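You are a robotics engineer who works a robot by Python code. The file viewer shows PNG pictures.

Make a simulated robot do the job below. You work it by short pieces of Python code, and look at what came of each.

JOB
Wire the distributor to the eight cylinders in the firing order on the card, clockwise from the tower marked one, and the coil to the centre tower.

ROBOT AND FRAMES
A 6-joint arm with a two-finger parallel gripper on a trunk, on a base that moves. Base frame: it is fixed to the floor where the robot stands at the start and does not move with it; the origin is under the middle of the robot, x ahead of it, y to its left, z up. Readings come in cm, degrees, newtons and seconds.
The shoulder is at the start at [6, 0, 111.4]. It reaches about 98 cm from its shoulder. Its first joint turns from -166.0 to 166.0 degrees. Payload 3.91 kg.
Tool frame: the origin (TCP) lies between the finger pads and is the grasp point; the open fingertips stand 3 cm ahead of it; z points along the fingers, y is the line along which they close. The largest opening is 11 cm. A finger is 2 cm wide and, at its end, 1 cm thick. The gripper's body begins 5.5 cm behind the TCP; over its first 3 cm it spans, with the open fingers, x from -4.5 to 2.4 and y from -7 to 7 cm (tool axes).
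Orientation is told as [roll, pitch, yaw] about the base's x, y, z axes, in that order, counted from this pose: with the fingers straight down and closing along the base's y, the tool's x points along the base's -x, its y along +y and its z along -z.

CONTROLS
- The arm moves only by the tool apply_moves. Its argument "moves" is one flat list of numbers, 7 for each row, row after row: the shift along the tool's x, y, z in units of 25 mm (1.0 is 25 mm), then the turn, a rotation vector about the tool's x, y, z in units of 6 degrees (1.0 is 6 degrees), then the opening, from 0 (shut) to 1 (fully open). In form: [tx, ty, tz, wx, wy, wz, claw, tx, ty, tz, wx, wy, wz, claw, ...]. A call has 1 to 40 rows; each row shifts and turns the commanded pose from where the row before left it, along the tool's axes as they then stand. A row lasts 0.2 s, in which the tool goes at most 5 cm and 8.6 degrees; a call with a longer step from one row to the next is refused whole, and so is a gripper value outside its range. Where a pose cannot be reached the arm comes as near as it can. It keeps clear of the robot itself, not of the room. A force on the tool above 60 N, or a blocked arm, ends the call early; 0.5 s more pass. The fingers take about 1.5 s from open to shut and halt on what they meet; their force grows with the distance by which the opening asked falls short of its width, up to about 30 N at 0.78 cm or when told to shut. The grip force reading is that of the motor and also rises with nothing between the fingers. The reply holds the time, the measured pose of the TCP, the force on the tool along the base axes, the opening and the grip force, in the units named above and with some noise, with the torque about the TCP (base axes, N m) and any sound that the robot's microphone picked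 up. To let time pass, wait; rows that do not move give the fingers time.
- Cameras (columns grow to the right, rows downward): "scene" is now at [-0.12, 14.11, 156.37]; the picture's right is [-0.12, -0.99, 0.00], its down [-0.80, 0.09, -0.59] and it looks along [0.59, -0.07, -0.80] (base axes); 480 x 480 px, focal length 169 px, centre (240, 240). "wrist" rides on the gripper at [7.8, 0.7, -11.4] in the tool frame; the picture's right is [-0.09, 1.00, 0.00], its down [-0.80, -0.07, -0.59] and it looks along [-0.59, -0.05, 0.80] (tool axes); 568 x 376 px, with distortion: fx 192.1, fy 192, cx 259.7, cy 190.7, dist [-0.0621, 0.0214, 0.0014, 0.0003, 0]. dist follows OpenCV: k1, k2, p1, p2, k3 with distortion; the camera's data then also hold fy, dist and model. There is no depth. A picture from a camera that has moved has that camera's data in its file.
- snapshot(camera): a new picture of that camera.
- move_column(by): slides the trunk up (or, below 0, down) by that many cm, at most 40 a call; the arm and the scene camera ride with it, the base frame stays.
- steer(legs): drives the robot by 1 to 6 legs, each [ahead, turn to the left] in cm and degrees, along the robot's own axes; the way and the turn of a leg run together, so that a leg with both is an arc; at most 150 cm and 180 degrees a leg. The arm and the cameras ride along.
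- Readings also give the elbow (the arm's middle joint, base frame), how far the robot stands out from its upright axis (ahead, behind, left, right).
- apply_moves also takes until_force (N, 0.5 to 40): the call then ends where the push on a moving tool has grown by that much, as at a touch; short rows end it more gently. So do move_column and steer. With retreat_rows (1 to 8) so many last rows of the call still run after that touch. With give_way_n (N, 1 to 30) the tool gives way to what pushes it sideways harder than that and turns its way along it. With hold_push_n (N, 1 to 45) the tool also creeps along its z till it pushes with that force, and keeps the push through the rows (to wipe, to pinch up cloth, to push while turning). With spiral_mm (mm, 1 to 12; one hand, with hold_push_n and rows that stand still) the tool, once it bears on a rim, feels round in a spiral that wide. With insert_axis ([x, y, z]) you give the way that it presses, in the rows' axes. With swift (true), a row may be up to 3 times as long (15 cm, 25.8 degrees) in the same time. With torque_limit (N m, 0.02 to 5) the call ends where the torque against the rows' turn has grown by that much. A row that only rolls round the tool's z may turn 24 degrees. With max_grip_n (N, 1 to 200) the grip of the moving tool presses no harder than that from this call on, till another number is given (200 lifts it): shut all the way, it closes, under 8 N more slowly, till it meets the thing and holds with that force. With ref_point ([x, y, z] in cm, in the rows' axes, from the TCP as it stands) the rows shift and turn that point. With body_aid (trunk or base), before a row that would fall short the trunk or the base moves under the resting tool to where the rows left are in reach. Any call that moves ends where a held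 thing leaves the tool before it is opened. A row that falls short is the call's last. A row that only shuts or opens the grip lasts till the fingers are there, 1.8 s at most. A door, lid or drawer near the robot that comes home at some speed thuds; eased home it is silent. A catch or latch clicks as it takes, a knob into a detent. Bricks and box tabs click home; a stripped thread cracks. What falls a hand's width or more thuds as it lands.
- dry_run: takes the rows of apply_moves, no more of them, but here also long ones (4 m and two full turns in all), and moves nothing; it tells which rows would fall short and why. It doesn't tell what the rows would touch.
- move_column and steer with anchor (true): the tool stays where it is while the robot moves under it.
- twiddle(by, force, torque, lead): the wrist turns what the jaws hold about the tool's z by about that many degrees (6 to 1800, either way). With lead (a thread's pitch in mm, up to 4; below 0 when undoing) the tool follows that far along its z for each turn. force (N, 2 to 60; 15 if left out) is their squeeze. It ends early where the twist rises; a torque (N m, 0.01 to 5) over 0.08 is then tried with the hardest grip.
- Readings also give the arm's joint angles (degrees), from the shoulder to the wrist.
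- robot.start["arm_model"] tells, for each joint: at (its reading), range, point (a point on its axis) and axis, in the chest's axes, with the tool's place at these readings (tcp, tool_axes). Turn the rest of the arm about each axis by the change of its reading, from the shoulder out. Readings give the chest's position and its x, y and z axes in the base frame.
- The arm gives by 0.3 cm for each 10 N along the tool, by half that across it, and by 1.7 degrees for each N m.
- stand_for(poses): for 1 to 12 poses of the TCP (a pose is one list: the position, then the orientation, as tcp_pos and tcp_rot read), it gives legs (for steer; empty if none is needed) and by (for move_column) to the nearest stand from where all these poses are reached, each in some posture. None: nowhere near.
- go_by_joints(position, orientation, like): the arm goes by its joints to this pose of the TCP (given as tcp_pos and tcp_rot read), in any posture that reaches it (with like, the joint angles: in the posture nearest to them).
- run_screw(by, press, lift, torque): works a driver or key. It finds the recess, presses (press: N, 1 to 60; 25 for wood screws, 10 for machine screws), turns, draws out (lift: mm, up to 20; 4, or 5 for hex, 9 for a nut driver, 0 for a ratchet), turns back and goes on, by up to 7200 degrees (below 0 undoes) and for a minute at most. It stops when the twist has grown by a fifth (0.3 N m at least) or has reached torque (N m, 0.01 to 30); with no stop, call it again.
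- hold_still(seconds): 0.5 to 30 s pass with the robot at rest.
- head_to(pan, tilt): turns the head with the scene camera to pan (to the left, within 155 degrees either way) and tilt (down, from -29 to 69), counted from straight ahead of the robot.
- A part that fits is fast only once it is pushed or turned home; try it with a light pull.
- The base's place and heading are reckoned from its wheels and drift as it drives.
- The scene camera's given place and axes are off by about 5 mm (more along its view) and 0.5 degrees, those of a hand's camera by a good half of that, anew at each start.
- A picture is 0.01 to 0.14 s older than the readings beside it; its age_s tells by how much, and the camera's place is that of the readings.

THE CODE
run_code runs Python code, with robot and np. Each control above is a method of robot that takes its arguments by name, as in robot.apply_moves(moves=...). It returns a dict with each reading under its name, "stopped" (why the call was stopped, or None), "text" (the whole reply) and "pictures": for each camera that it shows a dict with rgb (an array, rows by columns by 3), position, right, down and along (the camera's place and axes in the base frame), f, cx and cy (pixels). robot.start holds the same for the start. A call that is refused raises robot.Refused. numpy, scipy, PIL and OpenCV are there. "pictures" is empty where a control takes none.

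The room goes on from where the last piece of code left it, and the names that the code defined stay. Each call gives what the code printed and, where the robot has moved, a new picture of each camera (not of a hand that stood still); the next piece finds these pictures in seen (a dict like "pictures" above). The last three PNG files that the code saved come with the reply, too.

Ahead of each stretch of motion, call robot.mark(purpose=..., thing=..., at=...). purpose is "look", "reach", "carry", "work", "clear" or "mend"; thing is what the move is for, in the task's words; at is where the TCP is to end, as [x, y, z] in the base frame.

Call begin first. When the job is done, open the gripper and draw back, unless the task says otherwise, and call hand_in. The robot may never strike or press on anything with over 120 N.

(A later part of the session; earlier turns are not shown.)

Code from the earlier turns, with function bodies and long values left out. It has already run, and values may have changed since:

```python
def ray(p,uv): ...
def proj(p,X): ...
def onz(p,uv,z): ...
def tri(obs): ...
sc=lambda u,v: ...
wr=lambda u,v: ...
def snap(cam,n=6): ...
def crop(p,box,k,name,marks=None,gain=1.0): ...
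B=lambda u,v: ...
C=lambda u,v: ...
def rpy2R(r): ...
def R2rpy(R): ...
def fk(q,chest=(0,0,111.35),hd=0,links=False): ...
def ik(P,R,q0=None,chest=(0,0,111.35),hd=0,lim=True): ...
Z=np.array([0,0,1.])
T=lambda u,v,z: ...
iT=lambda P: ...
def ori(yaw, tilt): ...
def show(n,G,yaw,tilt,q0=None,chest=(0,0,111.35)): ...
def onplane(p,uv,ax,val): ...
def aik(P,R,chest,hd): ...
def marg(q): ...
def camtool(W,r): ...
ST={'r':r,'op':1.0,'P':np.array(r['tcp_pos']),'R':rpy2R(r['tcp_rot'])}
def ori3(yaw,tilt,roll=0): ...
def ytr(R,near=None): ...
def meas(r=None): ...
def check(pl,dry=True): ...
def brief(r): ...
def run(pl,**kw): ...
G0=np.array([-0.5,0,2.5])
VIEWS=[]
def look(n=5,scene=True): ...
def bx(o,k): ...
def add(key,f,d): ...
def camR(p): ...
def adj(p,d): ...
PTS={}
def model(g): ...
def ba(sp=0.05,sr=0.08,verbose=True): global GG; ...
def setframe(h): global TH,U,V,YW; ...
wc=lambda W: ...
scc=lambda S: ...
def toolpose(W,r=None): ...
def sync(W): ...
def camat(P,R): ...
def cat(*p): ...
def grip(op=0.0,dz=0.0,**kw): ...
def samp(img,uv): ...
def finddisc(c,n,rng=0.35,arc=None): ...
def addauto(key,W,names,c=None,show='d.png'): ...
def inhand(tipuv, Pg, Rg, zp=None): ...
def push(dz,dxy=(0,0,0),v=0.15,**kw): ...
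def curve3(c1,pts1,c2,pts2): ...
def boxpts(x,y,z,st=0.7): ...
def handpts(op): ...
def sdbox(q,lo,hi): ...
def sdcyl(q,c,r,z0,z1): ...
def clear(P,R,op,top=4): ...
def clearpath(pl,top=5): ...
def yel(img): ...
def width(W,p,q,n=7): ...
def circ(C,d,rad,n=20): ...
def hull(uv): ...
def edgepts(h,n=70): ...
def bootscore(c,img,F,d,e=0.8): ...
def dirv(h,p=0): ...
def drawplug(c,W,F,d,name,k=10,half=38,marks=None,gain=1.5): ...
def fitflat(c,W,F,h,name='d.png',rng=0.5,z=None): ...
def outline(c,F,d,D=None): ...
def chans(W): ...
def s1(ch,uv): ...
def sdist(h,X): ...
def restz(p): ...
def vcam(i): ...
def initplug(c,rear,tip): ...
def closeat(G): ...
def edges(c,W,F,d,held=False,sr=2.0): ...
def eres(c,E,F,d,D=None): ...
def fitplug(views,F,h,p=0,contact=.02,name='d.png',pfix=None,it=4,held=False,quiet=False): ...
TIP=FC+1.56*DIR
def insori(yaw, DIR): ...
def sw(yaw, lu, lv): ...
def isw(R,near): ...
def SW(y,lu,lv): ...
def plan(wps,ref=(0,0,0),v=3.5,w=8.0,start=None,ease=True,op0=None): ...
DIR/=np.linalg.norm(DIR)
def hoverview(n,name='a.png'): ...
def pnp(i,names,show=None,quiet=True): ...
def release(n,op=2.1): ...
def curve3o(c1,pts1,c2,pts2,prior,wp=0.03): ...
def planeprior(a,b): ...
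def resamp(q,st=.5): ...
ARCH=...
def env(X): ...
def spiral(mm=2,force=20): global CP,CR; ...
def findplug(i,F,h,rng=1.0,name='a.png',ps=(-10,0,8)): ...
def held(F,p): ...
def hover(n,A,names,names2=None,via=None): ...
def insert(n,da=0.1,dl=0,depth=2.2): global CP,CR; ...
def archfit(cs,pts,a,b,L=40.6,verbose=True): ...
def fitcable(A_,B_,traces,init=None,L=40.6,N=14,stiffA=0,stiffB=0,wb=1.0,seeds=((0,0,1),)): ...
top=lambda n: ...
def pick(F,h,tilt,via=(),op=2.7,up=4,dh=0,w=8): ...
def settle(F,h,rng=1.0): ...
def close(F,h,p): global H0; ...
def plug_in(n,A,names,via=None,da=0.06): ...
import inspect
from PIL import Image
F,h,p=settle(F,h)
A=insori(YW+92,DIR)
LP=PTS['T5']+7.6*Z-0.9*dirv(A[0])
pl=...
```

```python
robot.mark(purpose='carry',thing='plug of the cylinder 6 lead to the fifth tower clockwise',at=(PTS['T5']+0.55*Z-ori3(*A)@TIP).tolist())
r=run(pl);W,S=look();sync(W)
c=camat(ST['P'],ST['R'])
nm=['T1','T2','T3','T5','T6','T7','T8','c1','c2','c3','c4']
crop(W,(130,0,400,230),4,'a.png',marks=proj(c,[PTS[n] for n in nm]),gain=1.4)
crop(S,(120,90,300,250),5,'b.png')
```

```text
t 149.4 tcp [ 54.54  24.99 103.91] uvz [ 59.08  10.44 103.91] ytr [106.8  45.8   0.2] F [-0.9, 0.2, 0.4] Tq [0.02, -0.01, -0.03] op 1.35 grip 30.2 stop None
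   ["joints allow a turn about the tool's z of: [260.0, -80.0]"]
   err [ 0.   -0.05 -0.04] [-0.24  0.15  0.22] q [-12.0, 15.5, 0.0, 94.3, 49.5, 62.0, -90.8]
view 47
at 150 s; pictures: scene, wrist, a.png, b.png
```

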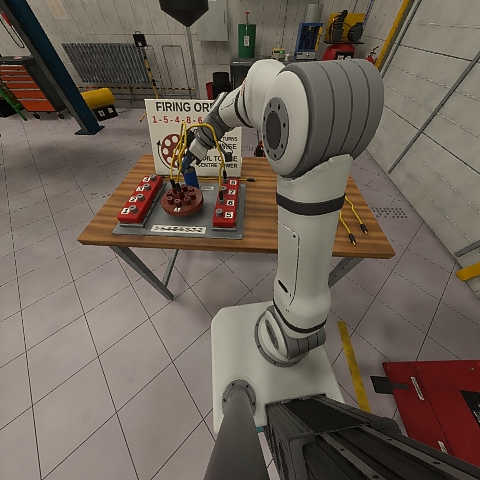

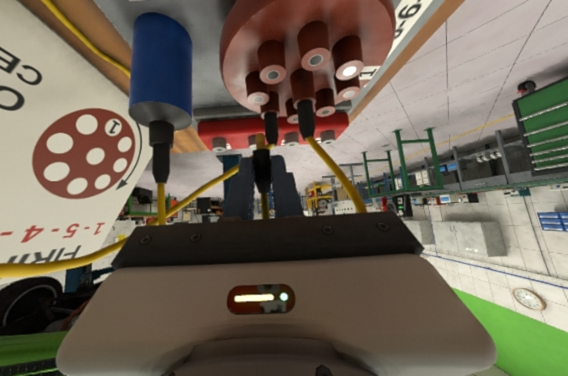

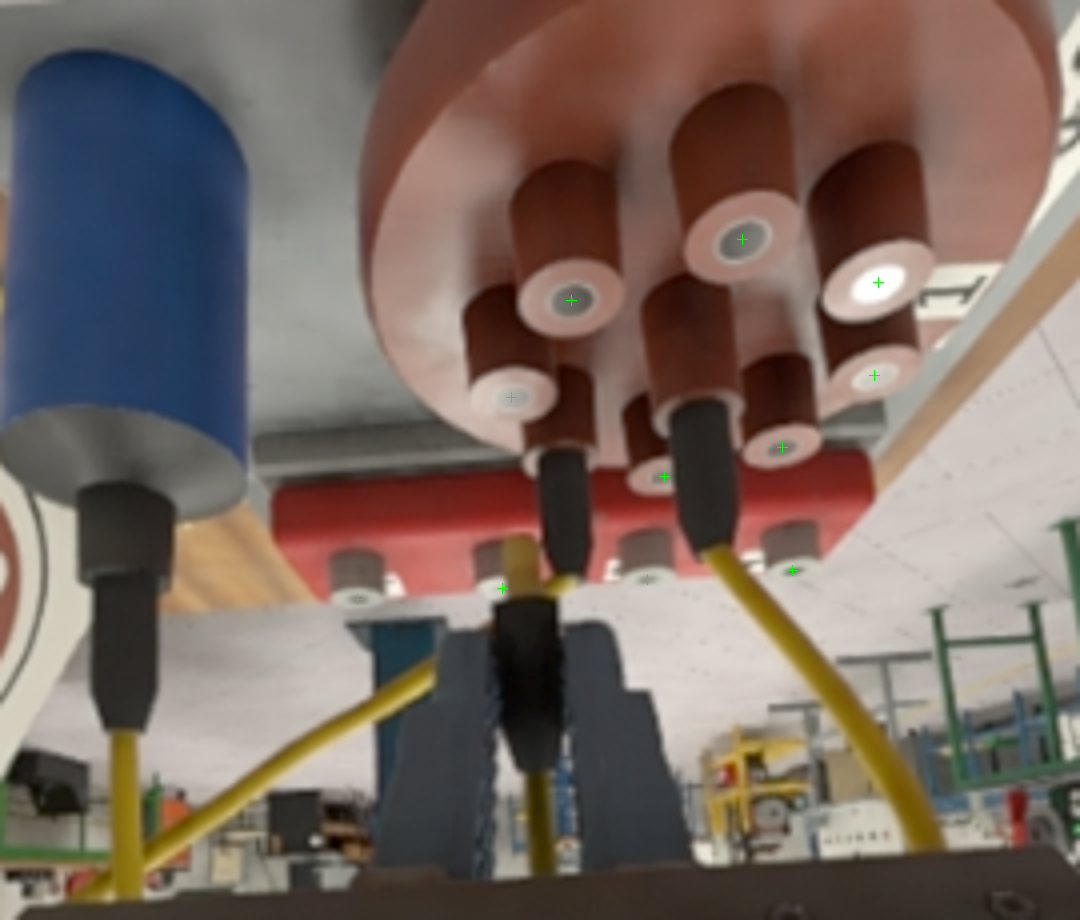

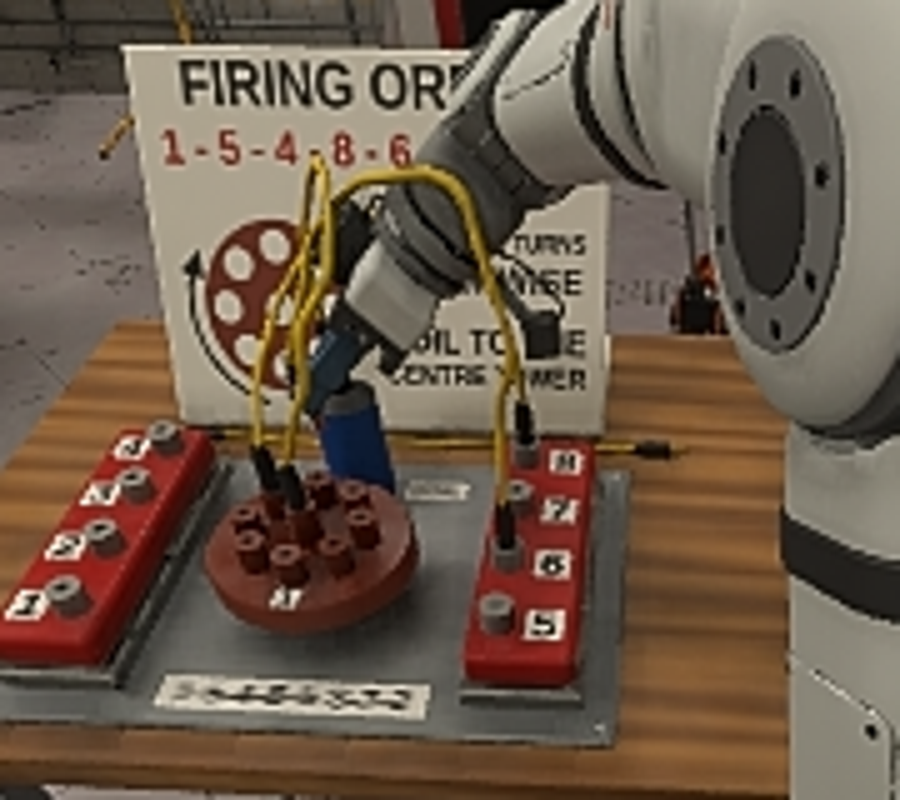

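```python
ok=plug_in('T5',A,['T1','T2','T5','T6','T7','T8','c1','c2','c4'])
```

```text
pnp shift uvz [ 0.02 -0.04  0.  ] [-0.06 -0.07  0.01] {'T1': 1.6, 'T2': 0.2, 'T5': 0.1, 'T6': 0.1, 'T7': 0.1, 'T8': 1.3, 'c1': 0.1, 'c2': 0.2, 'c4': 0.1}
4 rows; q min [ -12.   16.   95.   52.   59. -105.] max [-11.  18. 101.  63.  61. -93.] maxstep [0. 1. 3. 5. 1. 6.]
clear [(-0.13, 'body', 'ac', 0), (1.91, 'tip', 'plug T4', 3), (2.06, 'tip', 'plug TC', 2), (2.25, 'tip', 'a8', 3), (2.43, 'tip', 'ac', 2)]
t 150.8 tcp [ 54.24  25.71 100.03] uvz [ 58.97  11.21 100.03] ytr [106.4  54.1  -0.1] F [-0.5, 1.1, 0.1] Tq [0.0, 0.0, 0.01] op 1.35 grip 30.0 stop None
   ["joints allow a turn about the tool's z of: [270.0, -60.0]"]
   err [-0.09 -0.07 -0.08] [ 0.14 -0.08 -0.16] q [-10.9, 17.5, 0.0, 101.4, 63.5, 58.4, -105.1]
view 48
tip - socket [-0.    0.06  0.55]
read [-0.04  0.08  0.54]
t 152.6 tcp [54.31 25.78 98.73] uvz [59.05 11.26 98.73] ytr [106.6  54.5   0.1] F [-3.7, 2.6, 3.9] Tq [0.17, 0.18, 0.06] op 1.35 grip 30.6 stop None
   ["joints allow a turn about the tool's z of: [280.0, -60.0]"]
   err [-0.02  0.    0.17] [ 0.48  0.2  -0.02] q [-10.8, 18.5, 0.0, 102.5, 65.0, 57.9, -107.4]
tip [-0.03  0.11 -0.81]
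t 154.0 tcp [54.31 25.76 97.8 ] uvz [59.05 11.24 97.8 ] ytr [106.4  55.   -0.2] F [-2.5, 0.9, 13.3] Tq [0.32, 0.21, 0.06] op 1.35 grip 29.9 stop None
   ["joints allow a turn about the tool's z of: [280.0, -60.0]", 'heard: snap']
   err [-0.02 -0.02  0.44] [ 1.04  0.07 -0.23] q [-10.7, 19.0, 0.0, 103.4, 66.3, 57.4, -109.4]
tip [-0.    0.13 -1.71]
SNAP
view 49
tip - socket [ 0.01  0.21 -1.58]
at 154 s; pictures: scene, wrist, a.png, b.png
```

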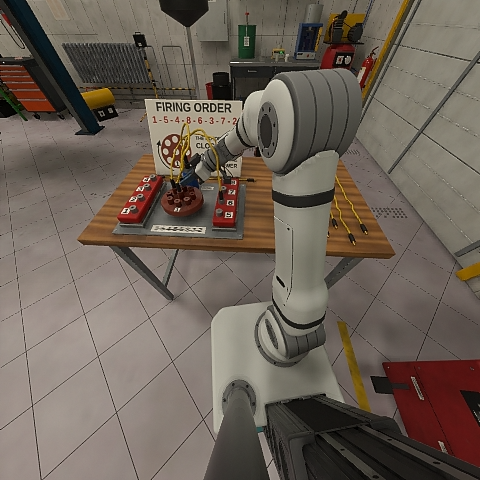

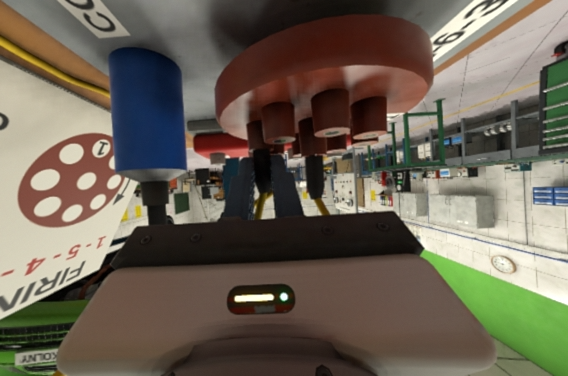

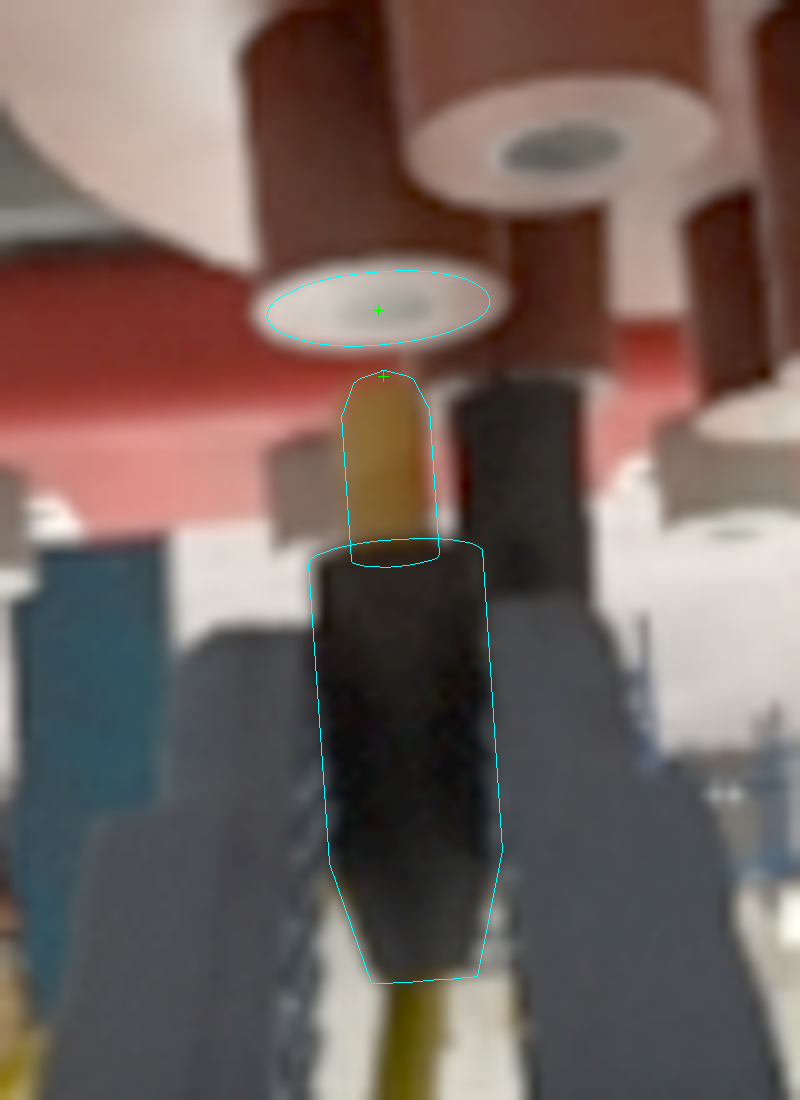

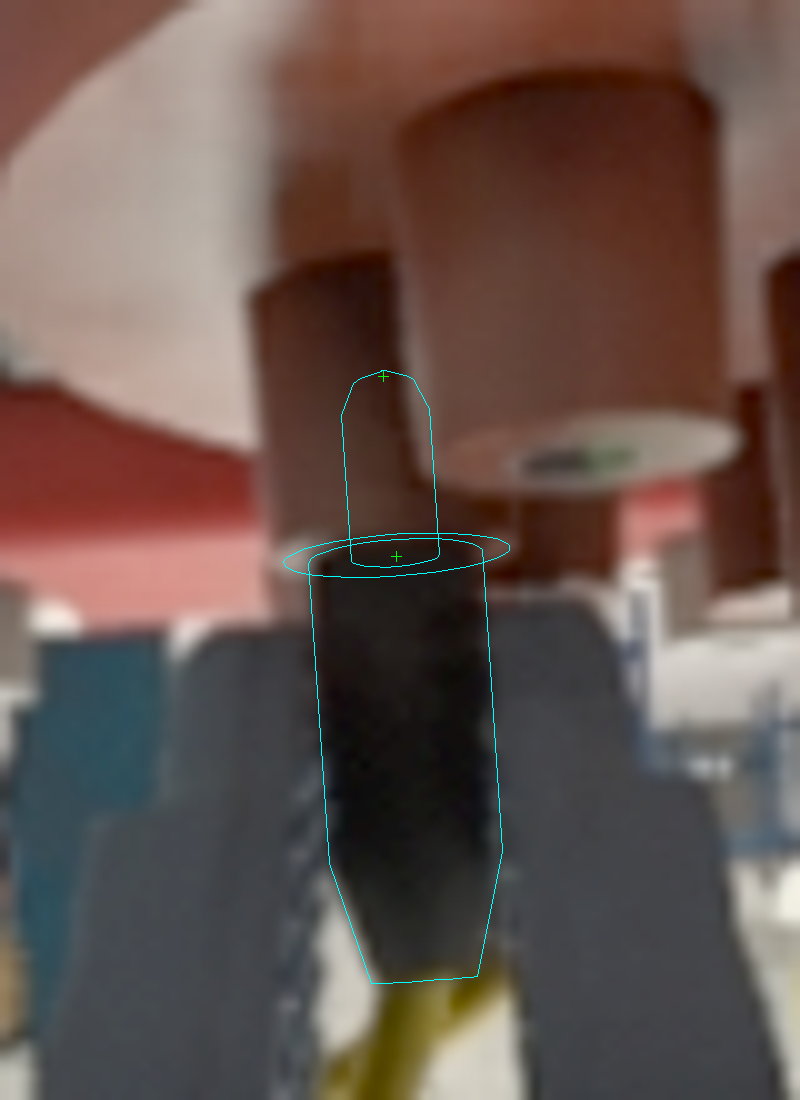

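```python
c,Wv=vcam(44)
F4,h4=initplug(c,(508,116),(557,123));print(iT(F4),h4-YW)
F4,h4,p=findplug(44,F4,h4,ps=(0,));print(iT(F4),h4-YW)
for k in ARCH: pass
g=ST['P']+ST['R']@G0
via=[(g-4*ST['R'][:,2]+[0,0,.3],(A[0],A[1]-2),2.1),(T(59.8,-2,103),(A[0],44),2.1),(T(59,-15,103),(85,25),2.6),(T(53,-31,97),(35,-22),3.0)]
pl=pick(F4,h4,45,via=via,op=3.0)
```

```text
[ 47.11 -36.2   86.72] -173.79697860209325
plug front [ 47.27 -36.11  86.77] heading from u -177.3 pitch -1.2 above rest 0.00 rms 0.302 [94]
[ 47.27 -36.11  86.77] -177.26690126661688
23 rows; q min [ -10.    2.   98.  -11.   59. -106.] max [ 23.  28. 102.  63.  98. -12.] maxstep [4. 5. 1. 6. 4. 7.]
clear [(0.16, 'tip', 'table', 22), (0.75, 'body', 'ac', 0), (1.82, 'tip', 'T6', 0), (2.06, 'tip', 'T5', 0), (2.14, 'finger', 'table', 22)]
at 154 s; pictures: a.png
```

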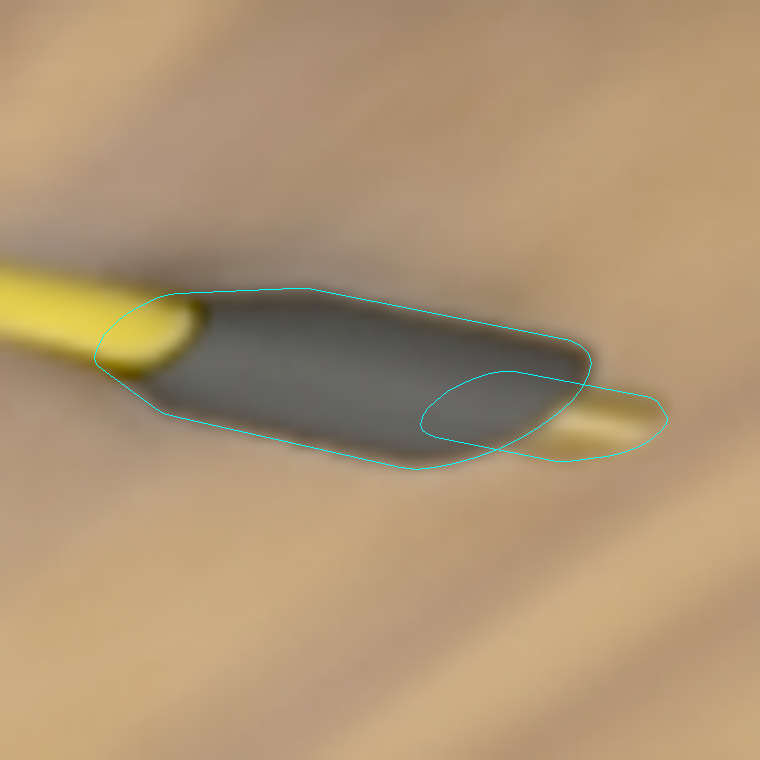

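```python
release('T5')
g=ST['P']+ST['R']@G0
via=[(g-4*ST['R'][:,2]+[0,0,.3],(A[0],A[1]-2),2.1),(T(59.8,-2,103),(A[0],44),2.1),(T(59,-15,103),(85,25),2.6),(T(53,-31,97),(35,-22),3.0)]
pl=pick(F4,h4,45,via=via,op=3.0)
robot.mark(purpose='reach',thing='near plug of the next lead',at=pl['ps'][-1][0].tolist())
r=run(pl)
F,h,p=settle(F4,h4)
S=snap('scene',5);VIEWS[-1]['S']=S
crop(S,(120,90,300,250),5,'b.png')
```

```text
t 154.9 tcp [54.23 25.86 97.89] uvz [59.   11.36 97.89] ytr [106.6  54.2  -0.2] F [0.0, -0.3, 0.5] Tq [0.0, -0.04, -0.01] op 2.13 grip 0.2 stop None
   ["joints allow a turn about the tool's z of: [280.0, -60.0]"]
   err [-0.1   0.08 -0.02] [ 0.25 -0.11 -0.04] q [-10.8, 19.0, 0.0, 103.0, 65.4, 57.3, -108.5]
23 rows; q min [ -10.    2.   98.  -11.   59. -106.] max [ 23.  28. 102.  63.  98. -12.] maxstep [4. 5. 1. 6. 4. 7.]
clear [(0.16, 'tip', 'table', 22), (0.47, 'tip', 'plug T5', 0), (0.65, 'body', 'ac', 0), (0.9, 'tip', 'lead T5', 0), (1.71, 'tip', 'plug TC', 0)]
t 157.4 tcp [ 57.78  15.06 101.4 ] uvz [ 59.71   0.01 101.4 ] ytr [104.1  45.4  -1.8] F [-3.1, 12.0, -11.2] Tq [-0.21, -0.42, -0.43] op 2.13 grip 0.1 stop stopped in row 6: the force on the tool passed its limit at 69 N (the readings are from after the stop); the commanded pose is now the measured one
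   ["joints allow a turn about the tool's z of: [270.0, -70.0]", 'stops so far: 1, the hardest at 69 N', 'stopped in row 6: the force on the tool passed its limit at 69 N (the readings are from after the stop); the commanded pose is now the measured one']
   err [0. 0. 0.] [0. 0. 0.] q [-0.4, 11.4, 0.0, 103.9, 51.0, 63.5, -102.9]
view 50
plug front [ 46.82 -34.8   86.72] heading from u -210.2 pitch 2.1 above rest 0.00 rms 0.230 [20]
G0 [59.78  2.25 99.99] wanted [ 48.48 -35.77  86.72]
at 157 s; hardest force stop 69 N; pictures: scene, wrist, a.png, b.png
```

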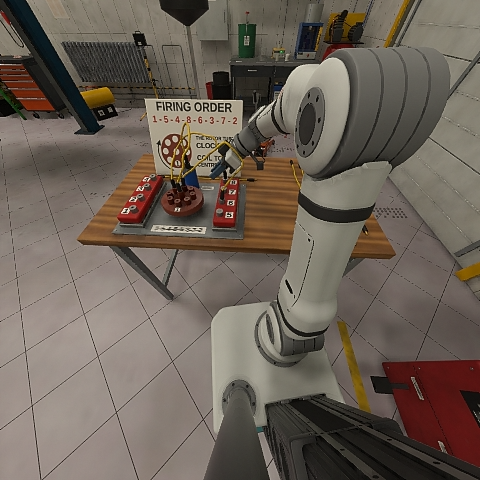

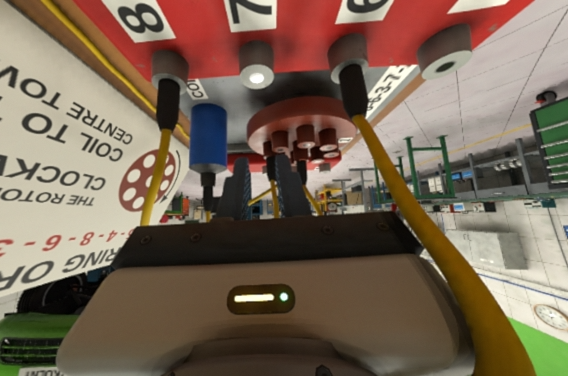

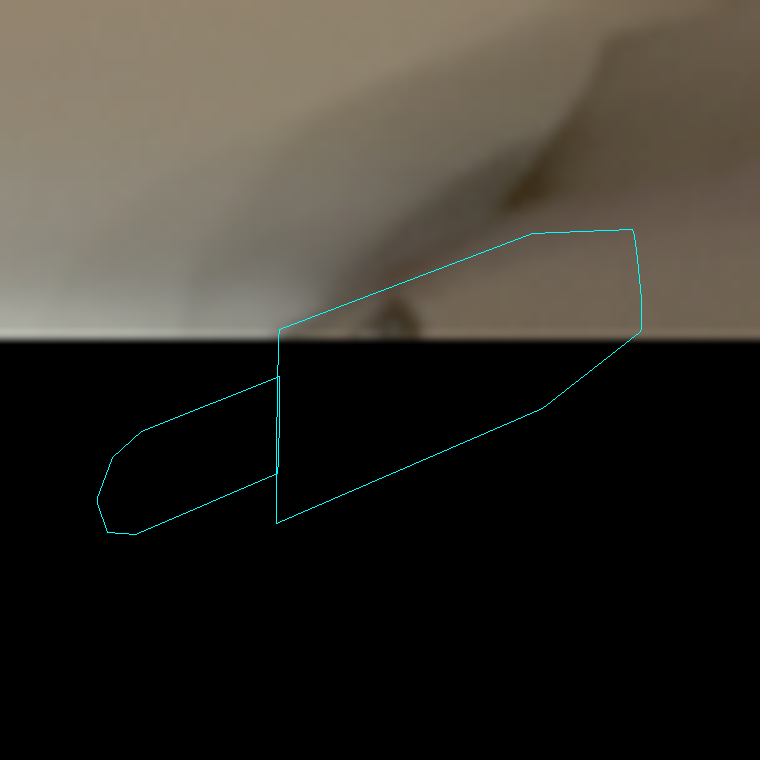

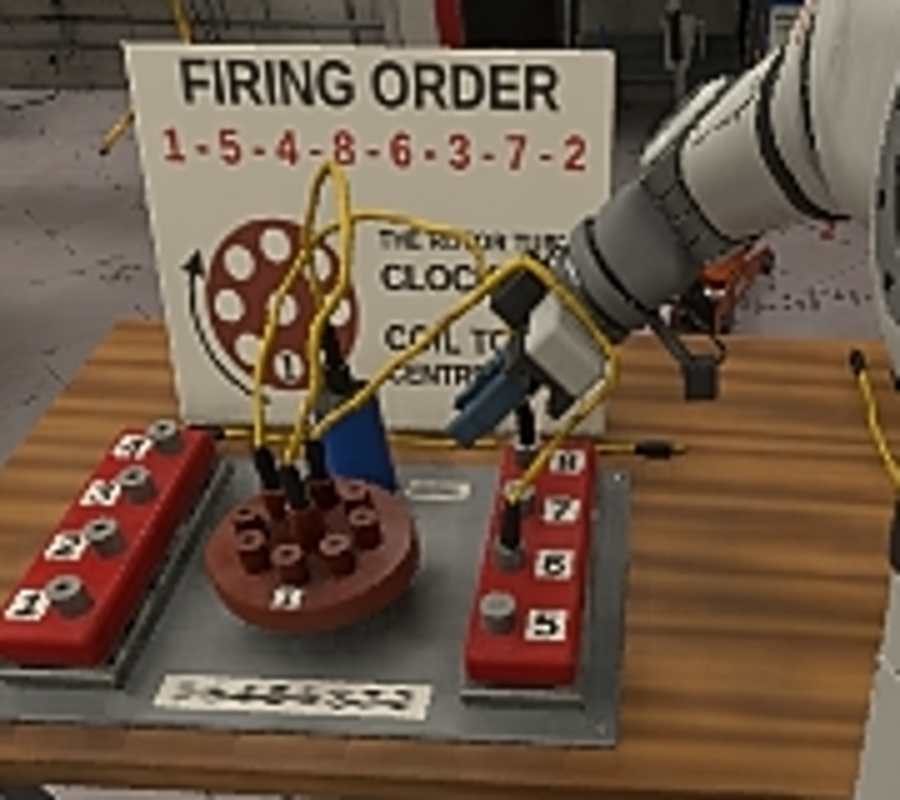

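```python
S=snap('scene',10);W=snap('wrist',5)
cs=scc(S)
P,R=ST['P'],ST['R']
bp=np.array([P+R@np.array(x) for x in [(2.4,5.9,-5.5),(2.4,5.9,-11.5),(-2.4,5.9,-11.5),(-2.4,5.9,-5.5),(2.4,-5.9,-5.5),(-4.5,0,-5.5),(-4.5,0,-11.5),(0,0,0)]])
print(iT(bp).round(1))
crop(S,(170,110,280,210),10,'a.png',marks=proj(cs,bp))
crop(W,(130,30,430,240),4,'b.png',gain=1.6)
print(proj(cs,bp).round(1))
```

```text
[[ 53.7  -5.4 103.4]
 [ 53.5  -9.7 107.6]
 [ 53.5  -6.3 111. ]
 [ 53.6  -2.1 106.8]
 [ 65.5  -5.5 103.7]
 [ 59.5  -0.6 108.5]
 [ 59.3  -4.9 112.7]
 [ 59.7   0.1 101.4]]
[[230.7 175.4]
 [244.2 163.6]
 [232.6 151.9]
 [219.3 165.1]
 [233.8 155.8]
 [216.7 150.2]
 [229.3 136.4]
 [216.8 170.1]]
at 157 s; pictures: a.png, b.png
```

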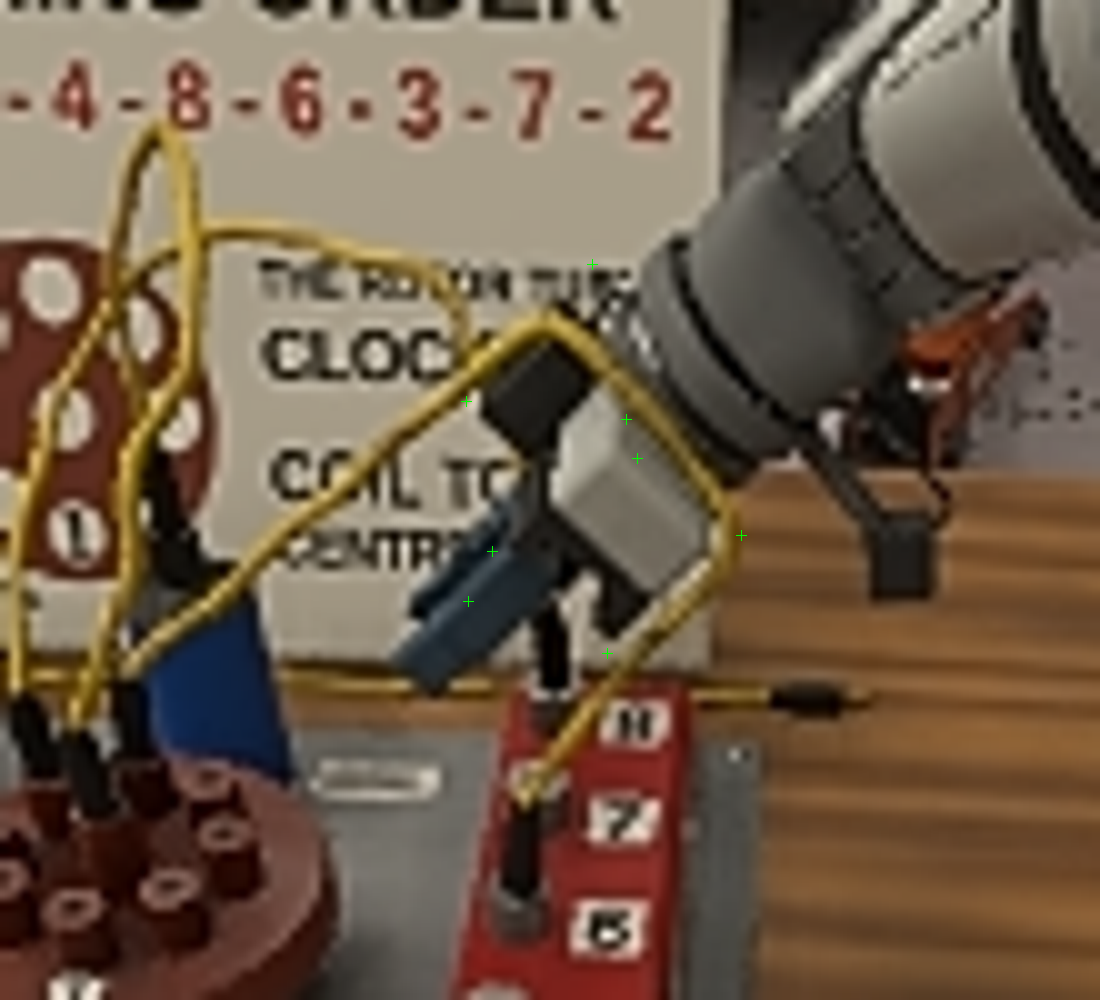

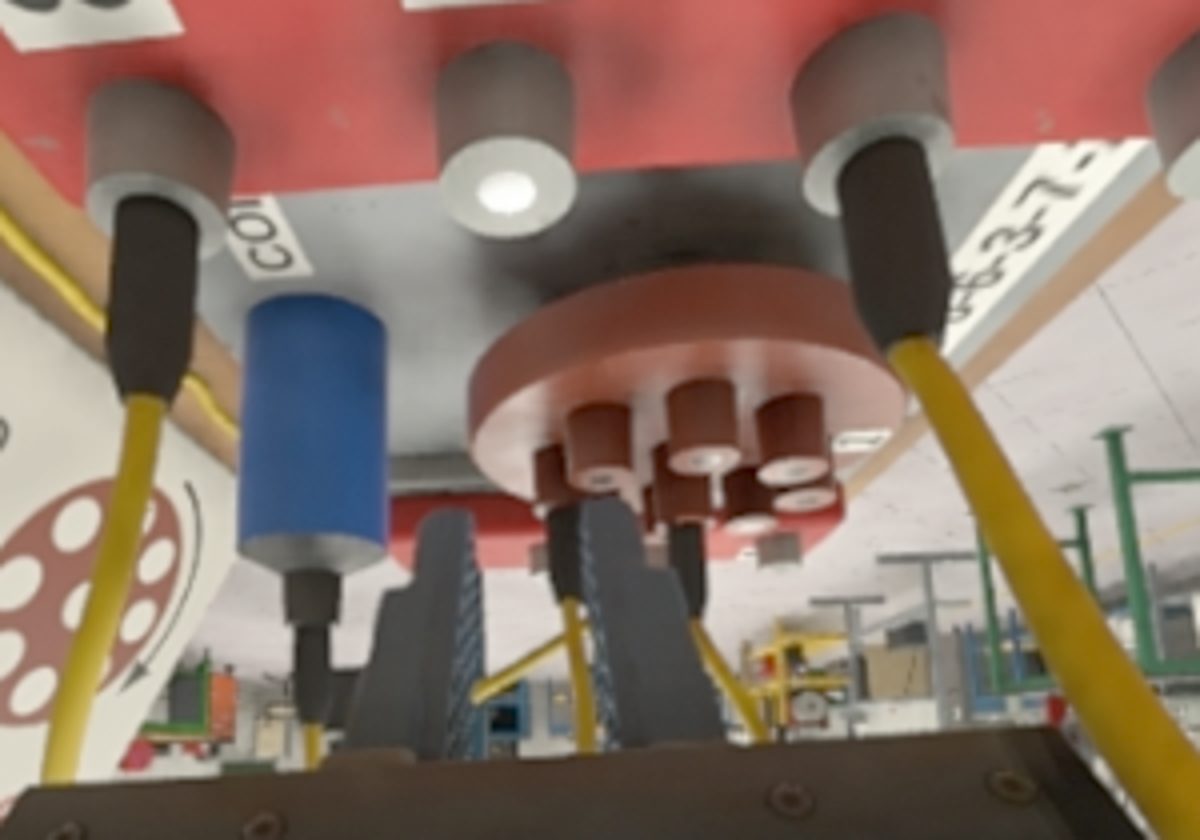

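```python
ST['yaw']=104.0
pl=plan([(T(60.2,6,100),(104.6,45),2.1),(T(62,9.3,100.6),(104.6,45),2.1)],ref=G0,v=2.2,w=6)
check(pl,False);clearpath(pl,6)
robot.mark(purpose='mend',thing='lead of cylinder 6 hooked on the hand',at=pl['ps'][-1][0].tolist())
r=run(pl);W,S=look(8);sync(W)
crop(S,(150,100,280,220),8,'a.png')
```

```text
5 rows; q min [  -8.   12.   94.   49.   62. -101.] max [ -2.  18. 102.  50.  63. -93.] maxstep [2. 2. 3. 0. 1. 3.]
clear [(0.47, 'body', 'a8', 4), (1.64, 'body', 'ac', 4), (3.16, 'body', 'lead c6', 1), (3.42, 'tip', 'lead T5', 4), (3.57, 'finger', 'ac', 4), (3.59, 'finger', 'lead c6', 0)]
t 158.9 tcp [ 58.07  22.08 102.65] uvz [ 61.76   6.73 102.65] ytr [105.9  45.7   0.6] F [-0.3, 0.0, 1.0] Tq [-0.03, 0.01, -0.01] op 2.13 grip 0.0 stop None
   ["joints allow a turn about the tool's z of: [260.0, -70.0]", 'stops so far: 1, the hardest at 69 N']
   err [-0.12 -0.5   0.64] [0.51 0.79 1.34] q [-7.2, 17.6, 0.0, 93.5, 49.9, 64.2, -94.2]
view 51
at 159 s; pictures: scene, wrist, a.png
```

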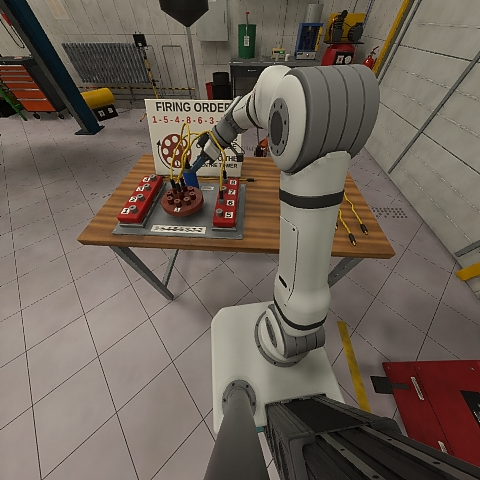

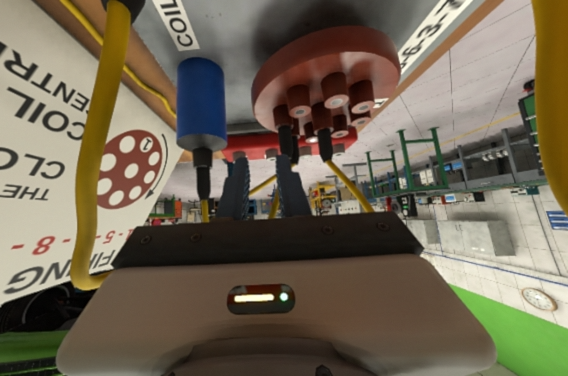

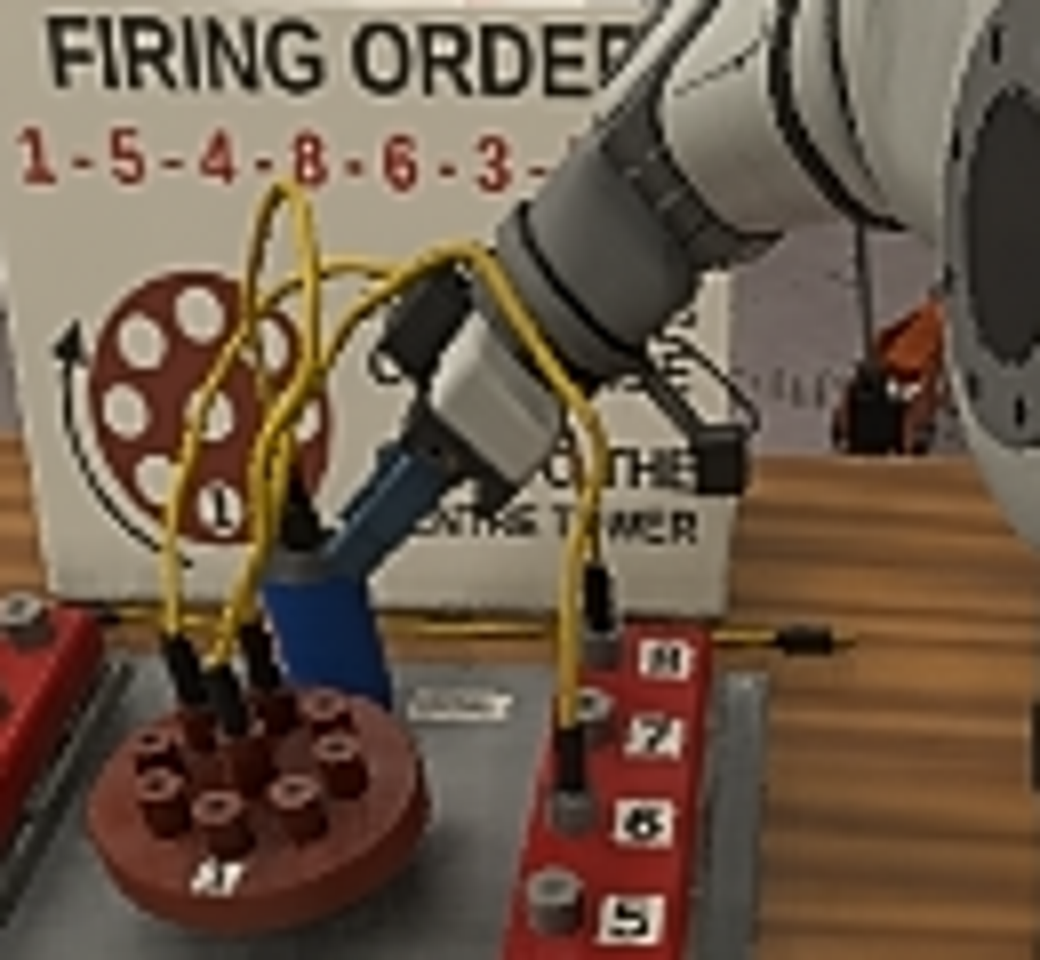

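```python
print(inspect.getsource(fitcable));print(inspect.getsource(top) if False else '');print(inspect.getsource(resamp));print(top('T5'),iT(PTS['T5']))
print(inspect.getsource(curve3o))
Image.fromarray(np.clip(W['rgb']*1.5,0,255).astype('uint8')).resize((1136,752),Image.LANCZOS).save('b.png')
crop(S,(170,115,240,205),12,'a.png')
```

```text
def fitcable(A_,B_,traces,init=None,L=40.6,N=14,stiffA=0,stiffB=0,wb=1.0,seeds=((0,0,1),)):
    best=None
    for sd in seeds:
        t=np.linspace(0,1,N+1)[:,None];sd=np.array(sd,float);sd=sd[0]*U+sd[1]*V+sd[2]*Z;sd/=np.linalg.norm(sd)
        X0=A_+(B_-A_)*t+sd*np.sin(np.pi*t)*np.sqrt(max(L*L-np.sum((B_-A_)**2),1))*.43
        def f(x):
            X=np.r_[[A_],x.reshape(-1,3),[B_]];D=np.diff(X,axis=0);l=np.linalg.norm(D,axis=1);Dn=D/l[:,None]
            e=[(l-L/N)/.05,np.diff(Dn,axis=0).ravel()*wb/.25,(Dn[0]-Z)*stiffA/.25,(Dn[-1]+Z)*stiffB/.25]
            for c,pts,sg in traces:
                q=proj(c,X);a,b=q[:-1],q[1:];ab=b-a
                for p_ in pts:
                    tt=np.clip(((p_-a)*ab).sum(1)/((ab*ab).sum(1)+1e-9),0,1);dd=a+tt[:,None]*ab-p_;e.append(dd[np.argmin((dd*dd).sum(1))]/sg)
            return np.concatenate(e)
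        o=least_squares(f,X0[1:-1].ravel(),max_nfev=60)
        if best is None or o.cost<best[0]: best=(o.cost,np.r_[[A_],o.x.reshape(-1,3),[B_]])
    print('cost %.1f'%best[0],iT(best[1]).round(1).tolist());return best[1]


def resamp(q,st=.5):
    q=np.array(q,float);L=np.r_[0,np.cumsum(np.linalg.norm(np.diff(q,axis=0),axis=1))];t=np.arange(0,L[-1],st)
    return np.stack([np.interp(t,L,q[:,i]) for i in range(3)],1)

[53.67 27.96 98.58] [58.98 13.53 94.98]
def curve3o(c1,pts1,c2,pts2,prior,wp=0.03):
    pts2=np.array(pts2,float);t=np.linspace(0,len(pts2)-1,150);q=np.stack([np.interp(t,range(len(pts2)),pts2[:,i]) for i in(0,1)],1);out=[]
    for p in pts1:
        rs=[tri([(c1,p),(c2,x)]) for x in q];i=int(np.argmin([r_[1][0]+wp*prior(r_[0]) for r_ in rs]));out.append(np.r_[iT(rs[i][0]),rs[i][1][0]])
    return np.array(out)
at 159 s; pictures: b.png, a.png
```

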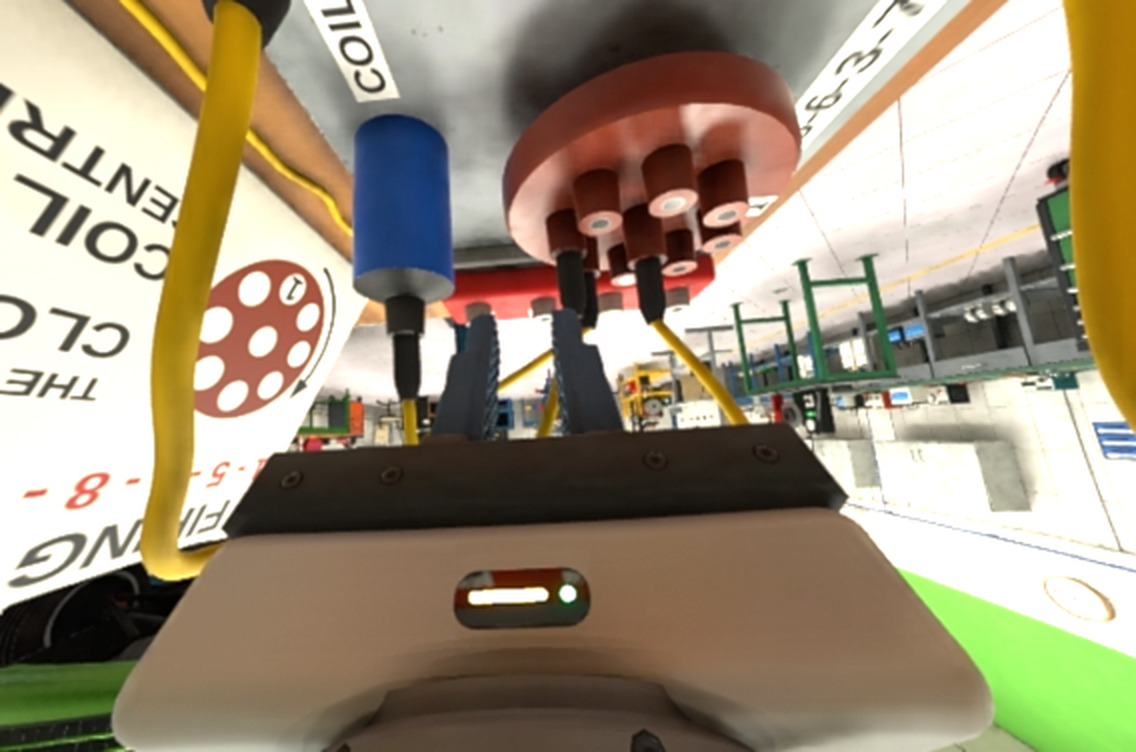

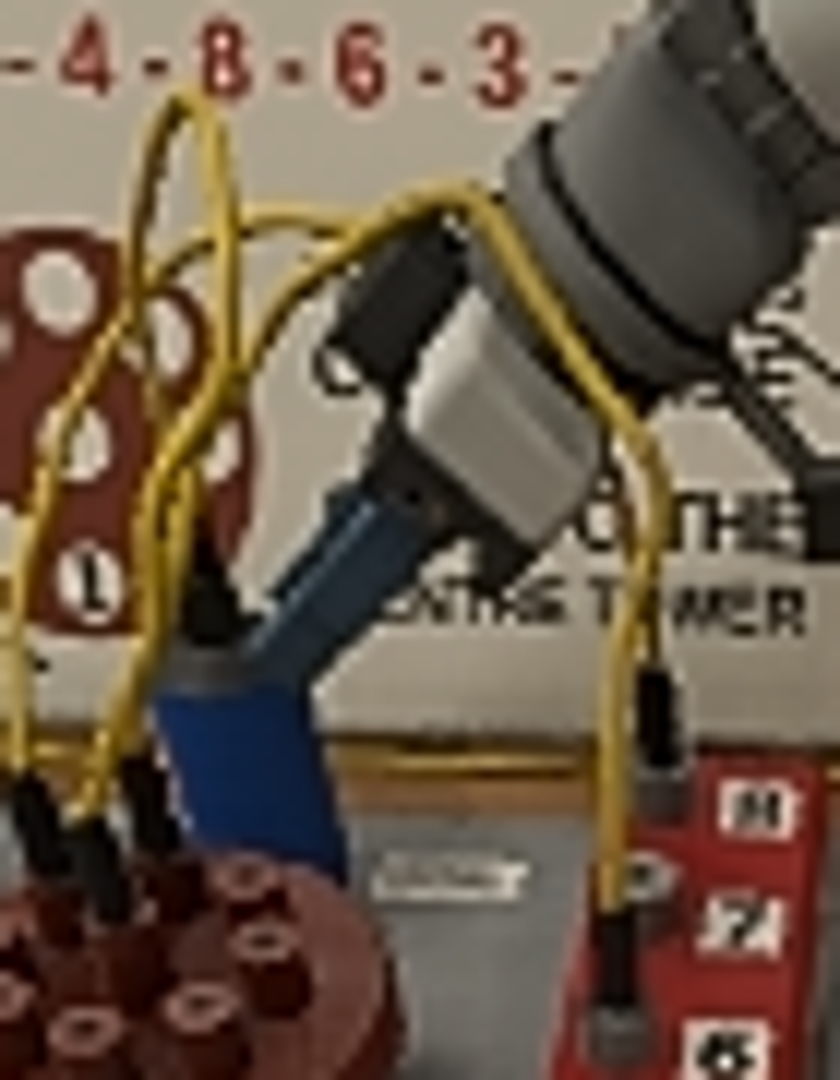

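```python
cs=scc(S);cw=camat(ST['P'],ST['R'])
tr=np.array([(612,890),(612,760),(620,650),(645,560),(655,500),(635,440),(580,360),(520,260),(480,205),(445,195),(380,225),(300,285),(255,345),(190,470),(180,560)])/12+[170,115]-.5
tw=np.array([(1105,10),(1112,150),(1115,280),(1135,370)])/2
tw2=np.array([(545,430),(552,385)])/2
X6=fitcable(top('c6'),top('T5'),[(cs,tr,.7),(cw,tw,6),(cw,tw2,2)],N=16,stiffA=1,stiffB=1,seeds=((0,0,1),(.5,0,1),(-.3,0,1)))
P,R=ST['P'],ST['R']
print(((X6-P)@R).round(1))
bp=np.array([P+R@np.array(x) for x in [(2.4,5.9,-5.5),(2.4,5.9,-11.5),(-2.4,5.9,-11.5),(-2.4,5.9,-5.5),(2.4,-5.9,-5.5),(-4.5,0,-5.5),(-4.5,0,-11.5),(0,0,0)]])
print(iT(bp).round(1))
crop(S,(170,115,240,205),12,'a.png',marks=np.r_[proj(cs,X6),proj(cs,bp)])
```

```text
cost 16.0 [[53.4, -1.8, 97.6], [53.5, -2.1, 100.1], [54.1, -2.2, 102.6], [55.1, -2.6, 104.9], [56.2, -3.3, 107.1], [57.5, -2.9, 109.2], [58.7, -1.5, 111.0], [60.1, -0.0, 112.4], [61.8, 1.7, 113.2], [62.6, 4.0, 112.3], [62.8, 6.1, 111.0], [62.5, 8.0, 109.3], [62.0, 9.6, 107.4], [61.3, 10.8, 105.3], [60.7, 11.8, 103.0], [59.8, 12.8, 100.9], [59.0, 13.5, 98.6]]
[[  9.5   8.5  -2.4]
 [  8.    8.5  -4.4]
 [  6.3   7.8  -6.2]
 [  4.9   6.9  -8.1]
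 [  3.8   5.8 -10.2]
 [  2.    4.6 -11.5]
 [ -0.2   3.4 -11.7]
 [ -2.2   1.9 -11.7]
 [ -4.    0.2 -11. ]
 [ -4.9  -0.7  -8.8]
 [ -5.5  -0.9  -6.3]
 [ -5.6  -0.7  -3.8]
 [ -5.4  -0.2  -1.3]
 [ -4.7   0.4   1. ]
 [ -3.7   1.    3.3]
 [ -2.9   1.9   5.6]
 [ -1.8   2.6   7.7]]
[[ 56.    1.1 104.8]
 [ 56.2  -3.2 109. ]
 [ 56.1   0.1 112.4]
 [ 56.    4.4 108.3]
 [ 67.8   1.3 104.7]
 [ 61.9   6.  109.7]
 [ 62.    1.7 113.9]
 [ 61.8   6.8 102.6]]
at 159 s; pictures: a.png
```

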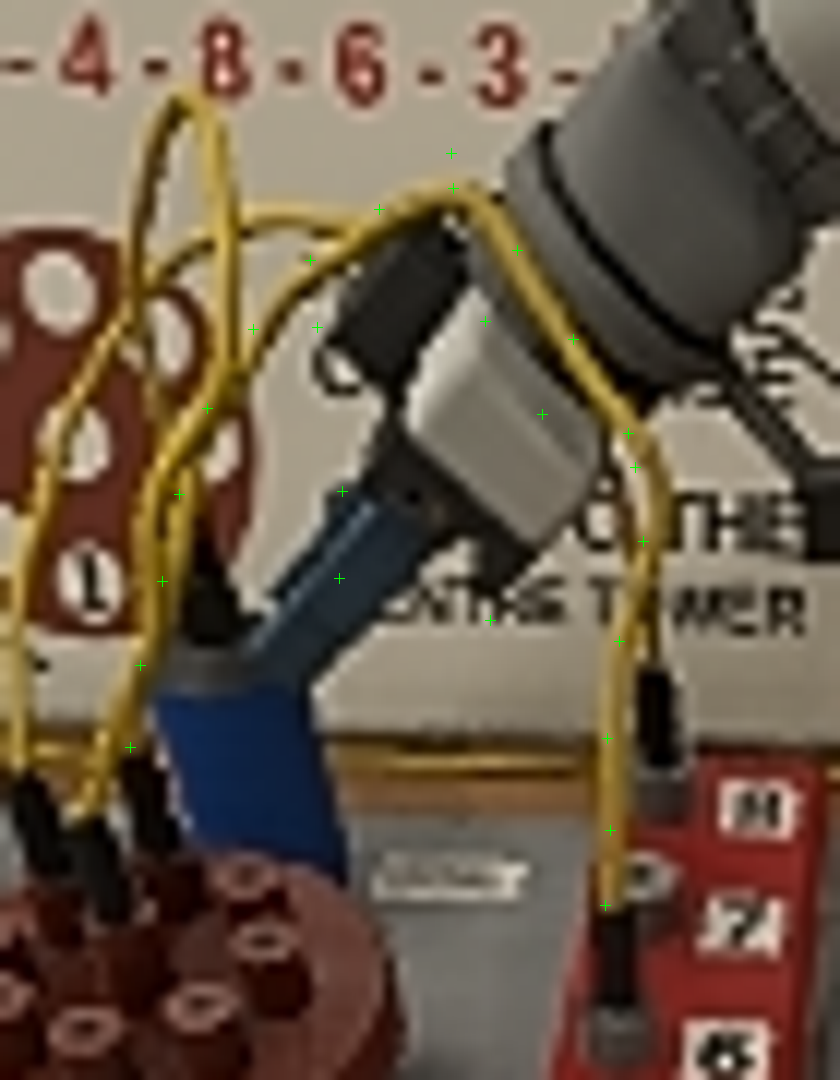

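```python
pl=plan([(T(62.1,8.0,98),(105.5,57),2.1)],ref=G0,v=1.6,w=5)
check(pl,False);clearpath(pl,8)
robot.mark(purpose='mend',thing='lead of cylinder 6 hooked on the hand',at=pl['ps'][-1][0].tolist())
r=run(pl,until_force=8);W,S=look(8);sync(W)
crop(S,(170,115,250,205),12,'a.png')
```

```text
4 rows; q min [  -6.   18.   95.   53.   63. -111.] max [ -3.  20. 101.  66.  64. -97.] maxstep [2. 1. 3. 6. 0. 7.]
clear [(-0.21, 'body', 'a8', 3), (2.48, 'body', 'plug c8', 3), (2.56, 'body', 'ac', 0), (2.63, 'finger', 'a8', 3), (2.69, 'body', 'lead c6', 3), (3.17, 'tip', 'T6', 3), (3.46, 'body', 'plug c6', 3), (3.84, 'tip', 'cap', 3)]
t 161.0 tcp [58.72 21.09 98.71] uvz [62.14  5.61 98.71] ytr [105.5  57.1   0.2] F [-0.6, 1.2, -0.3] Tq [-0.04, -0.07, -0.03] op 2.13 grip 0.0 stop None
   ["joints allow a turn about the tool's z of: [280.0, -60.0]", 'stops so far: 1, the hardest at 69 N']
   err [ 0.01 -0.02 -0.23] [ 0.05  0.18 -0.05] q [-3.2, 19.9, 0.0, 101.6, 66.0, 63.6, -111.7]
view 52
at 161 s; pictures: scene, wrist, a.png
```

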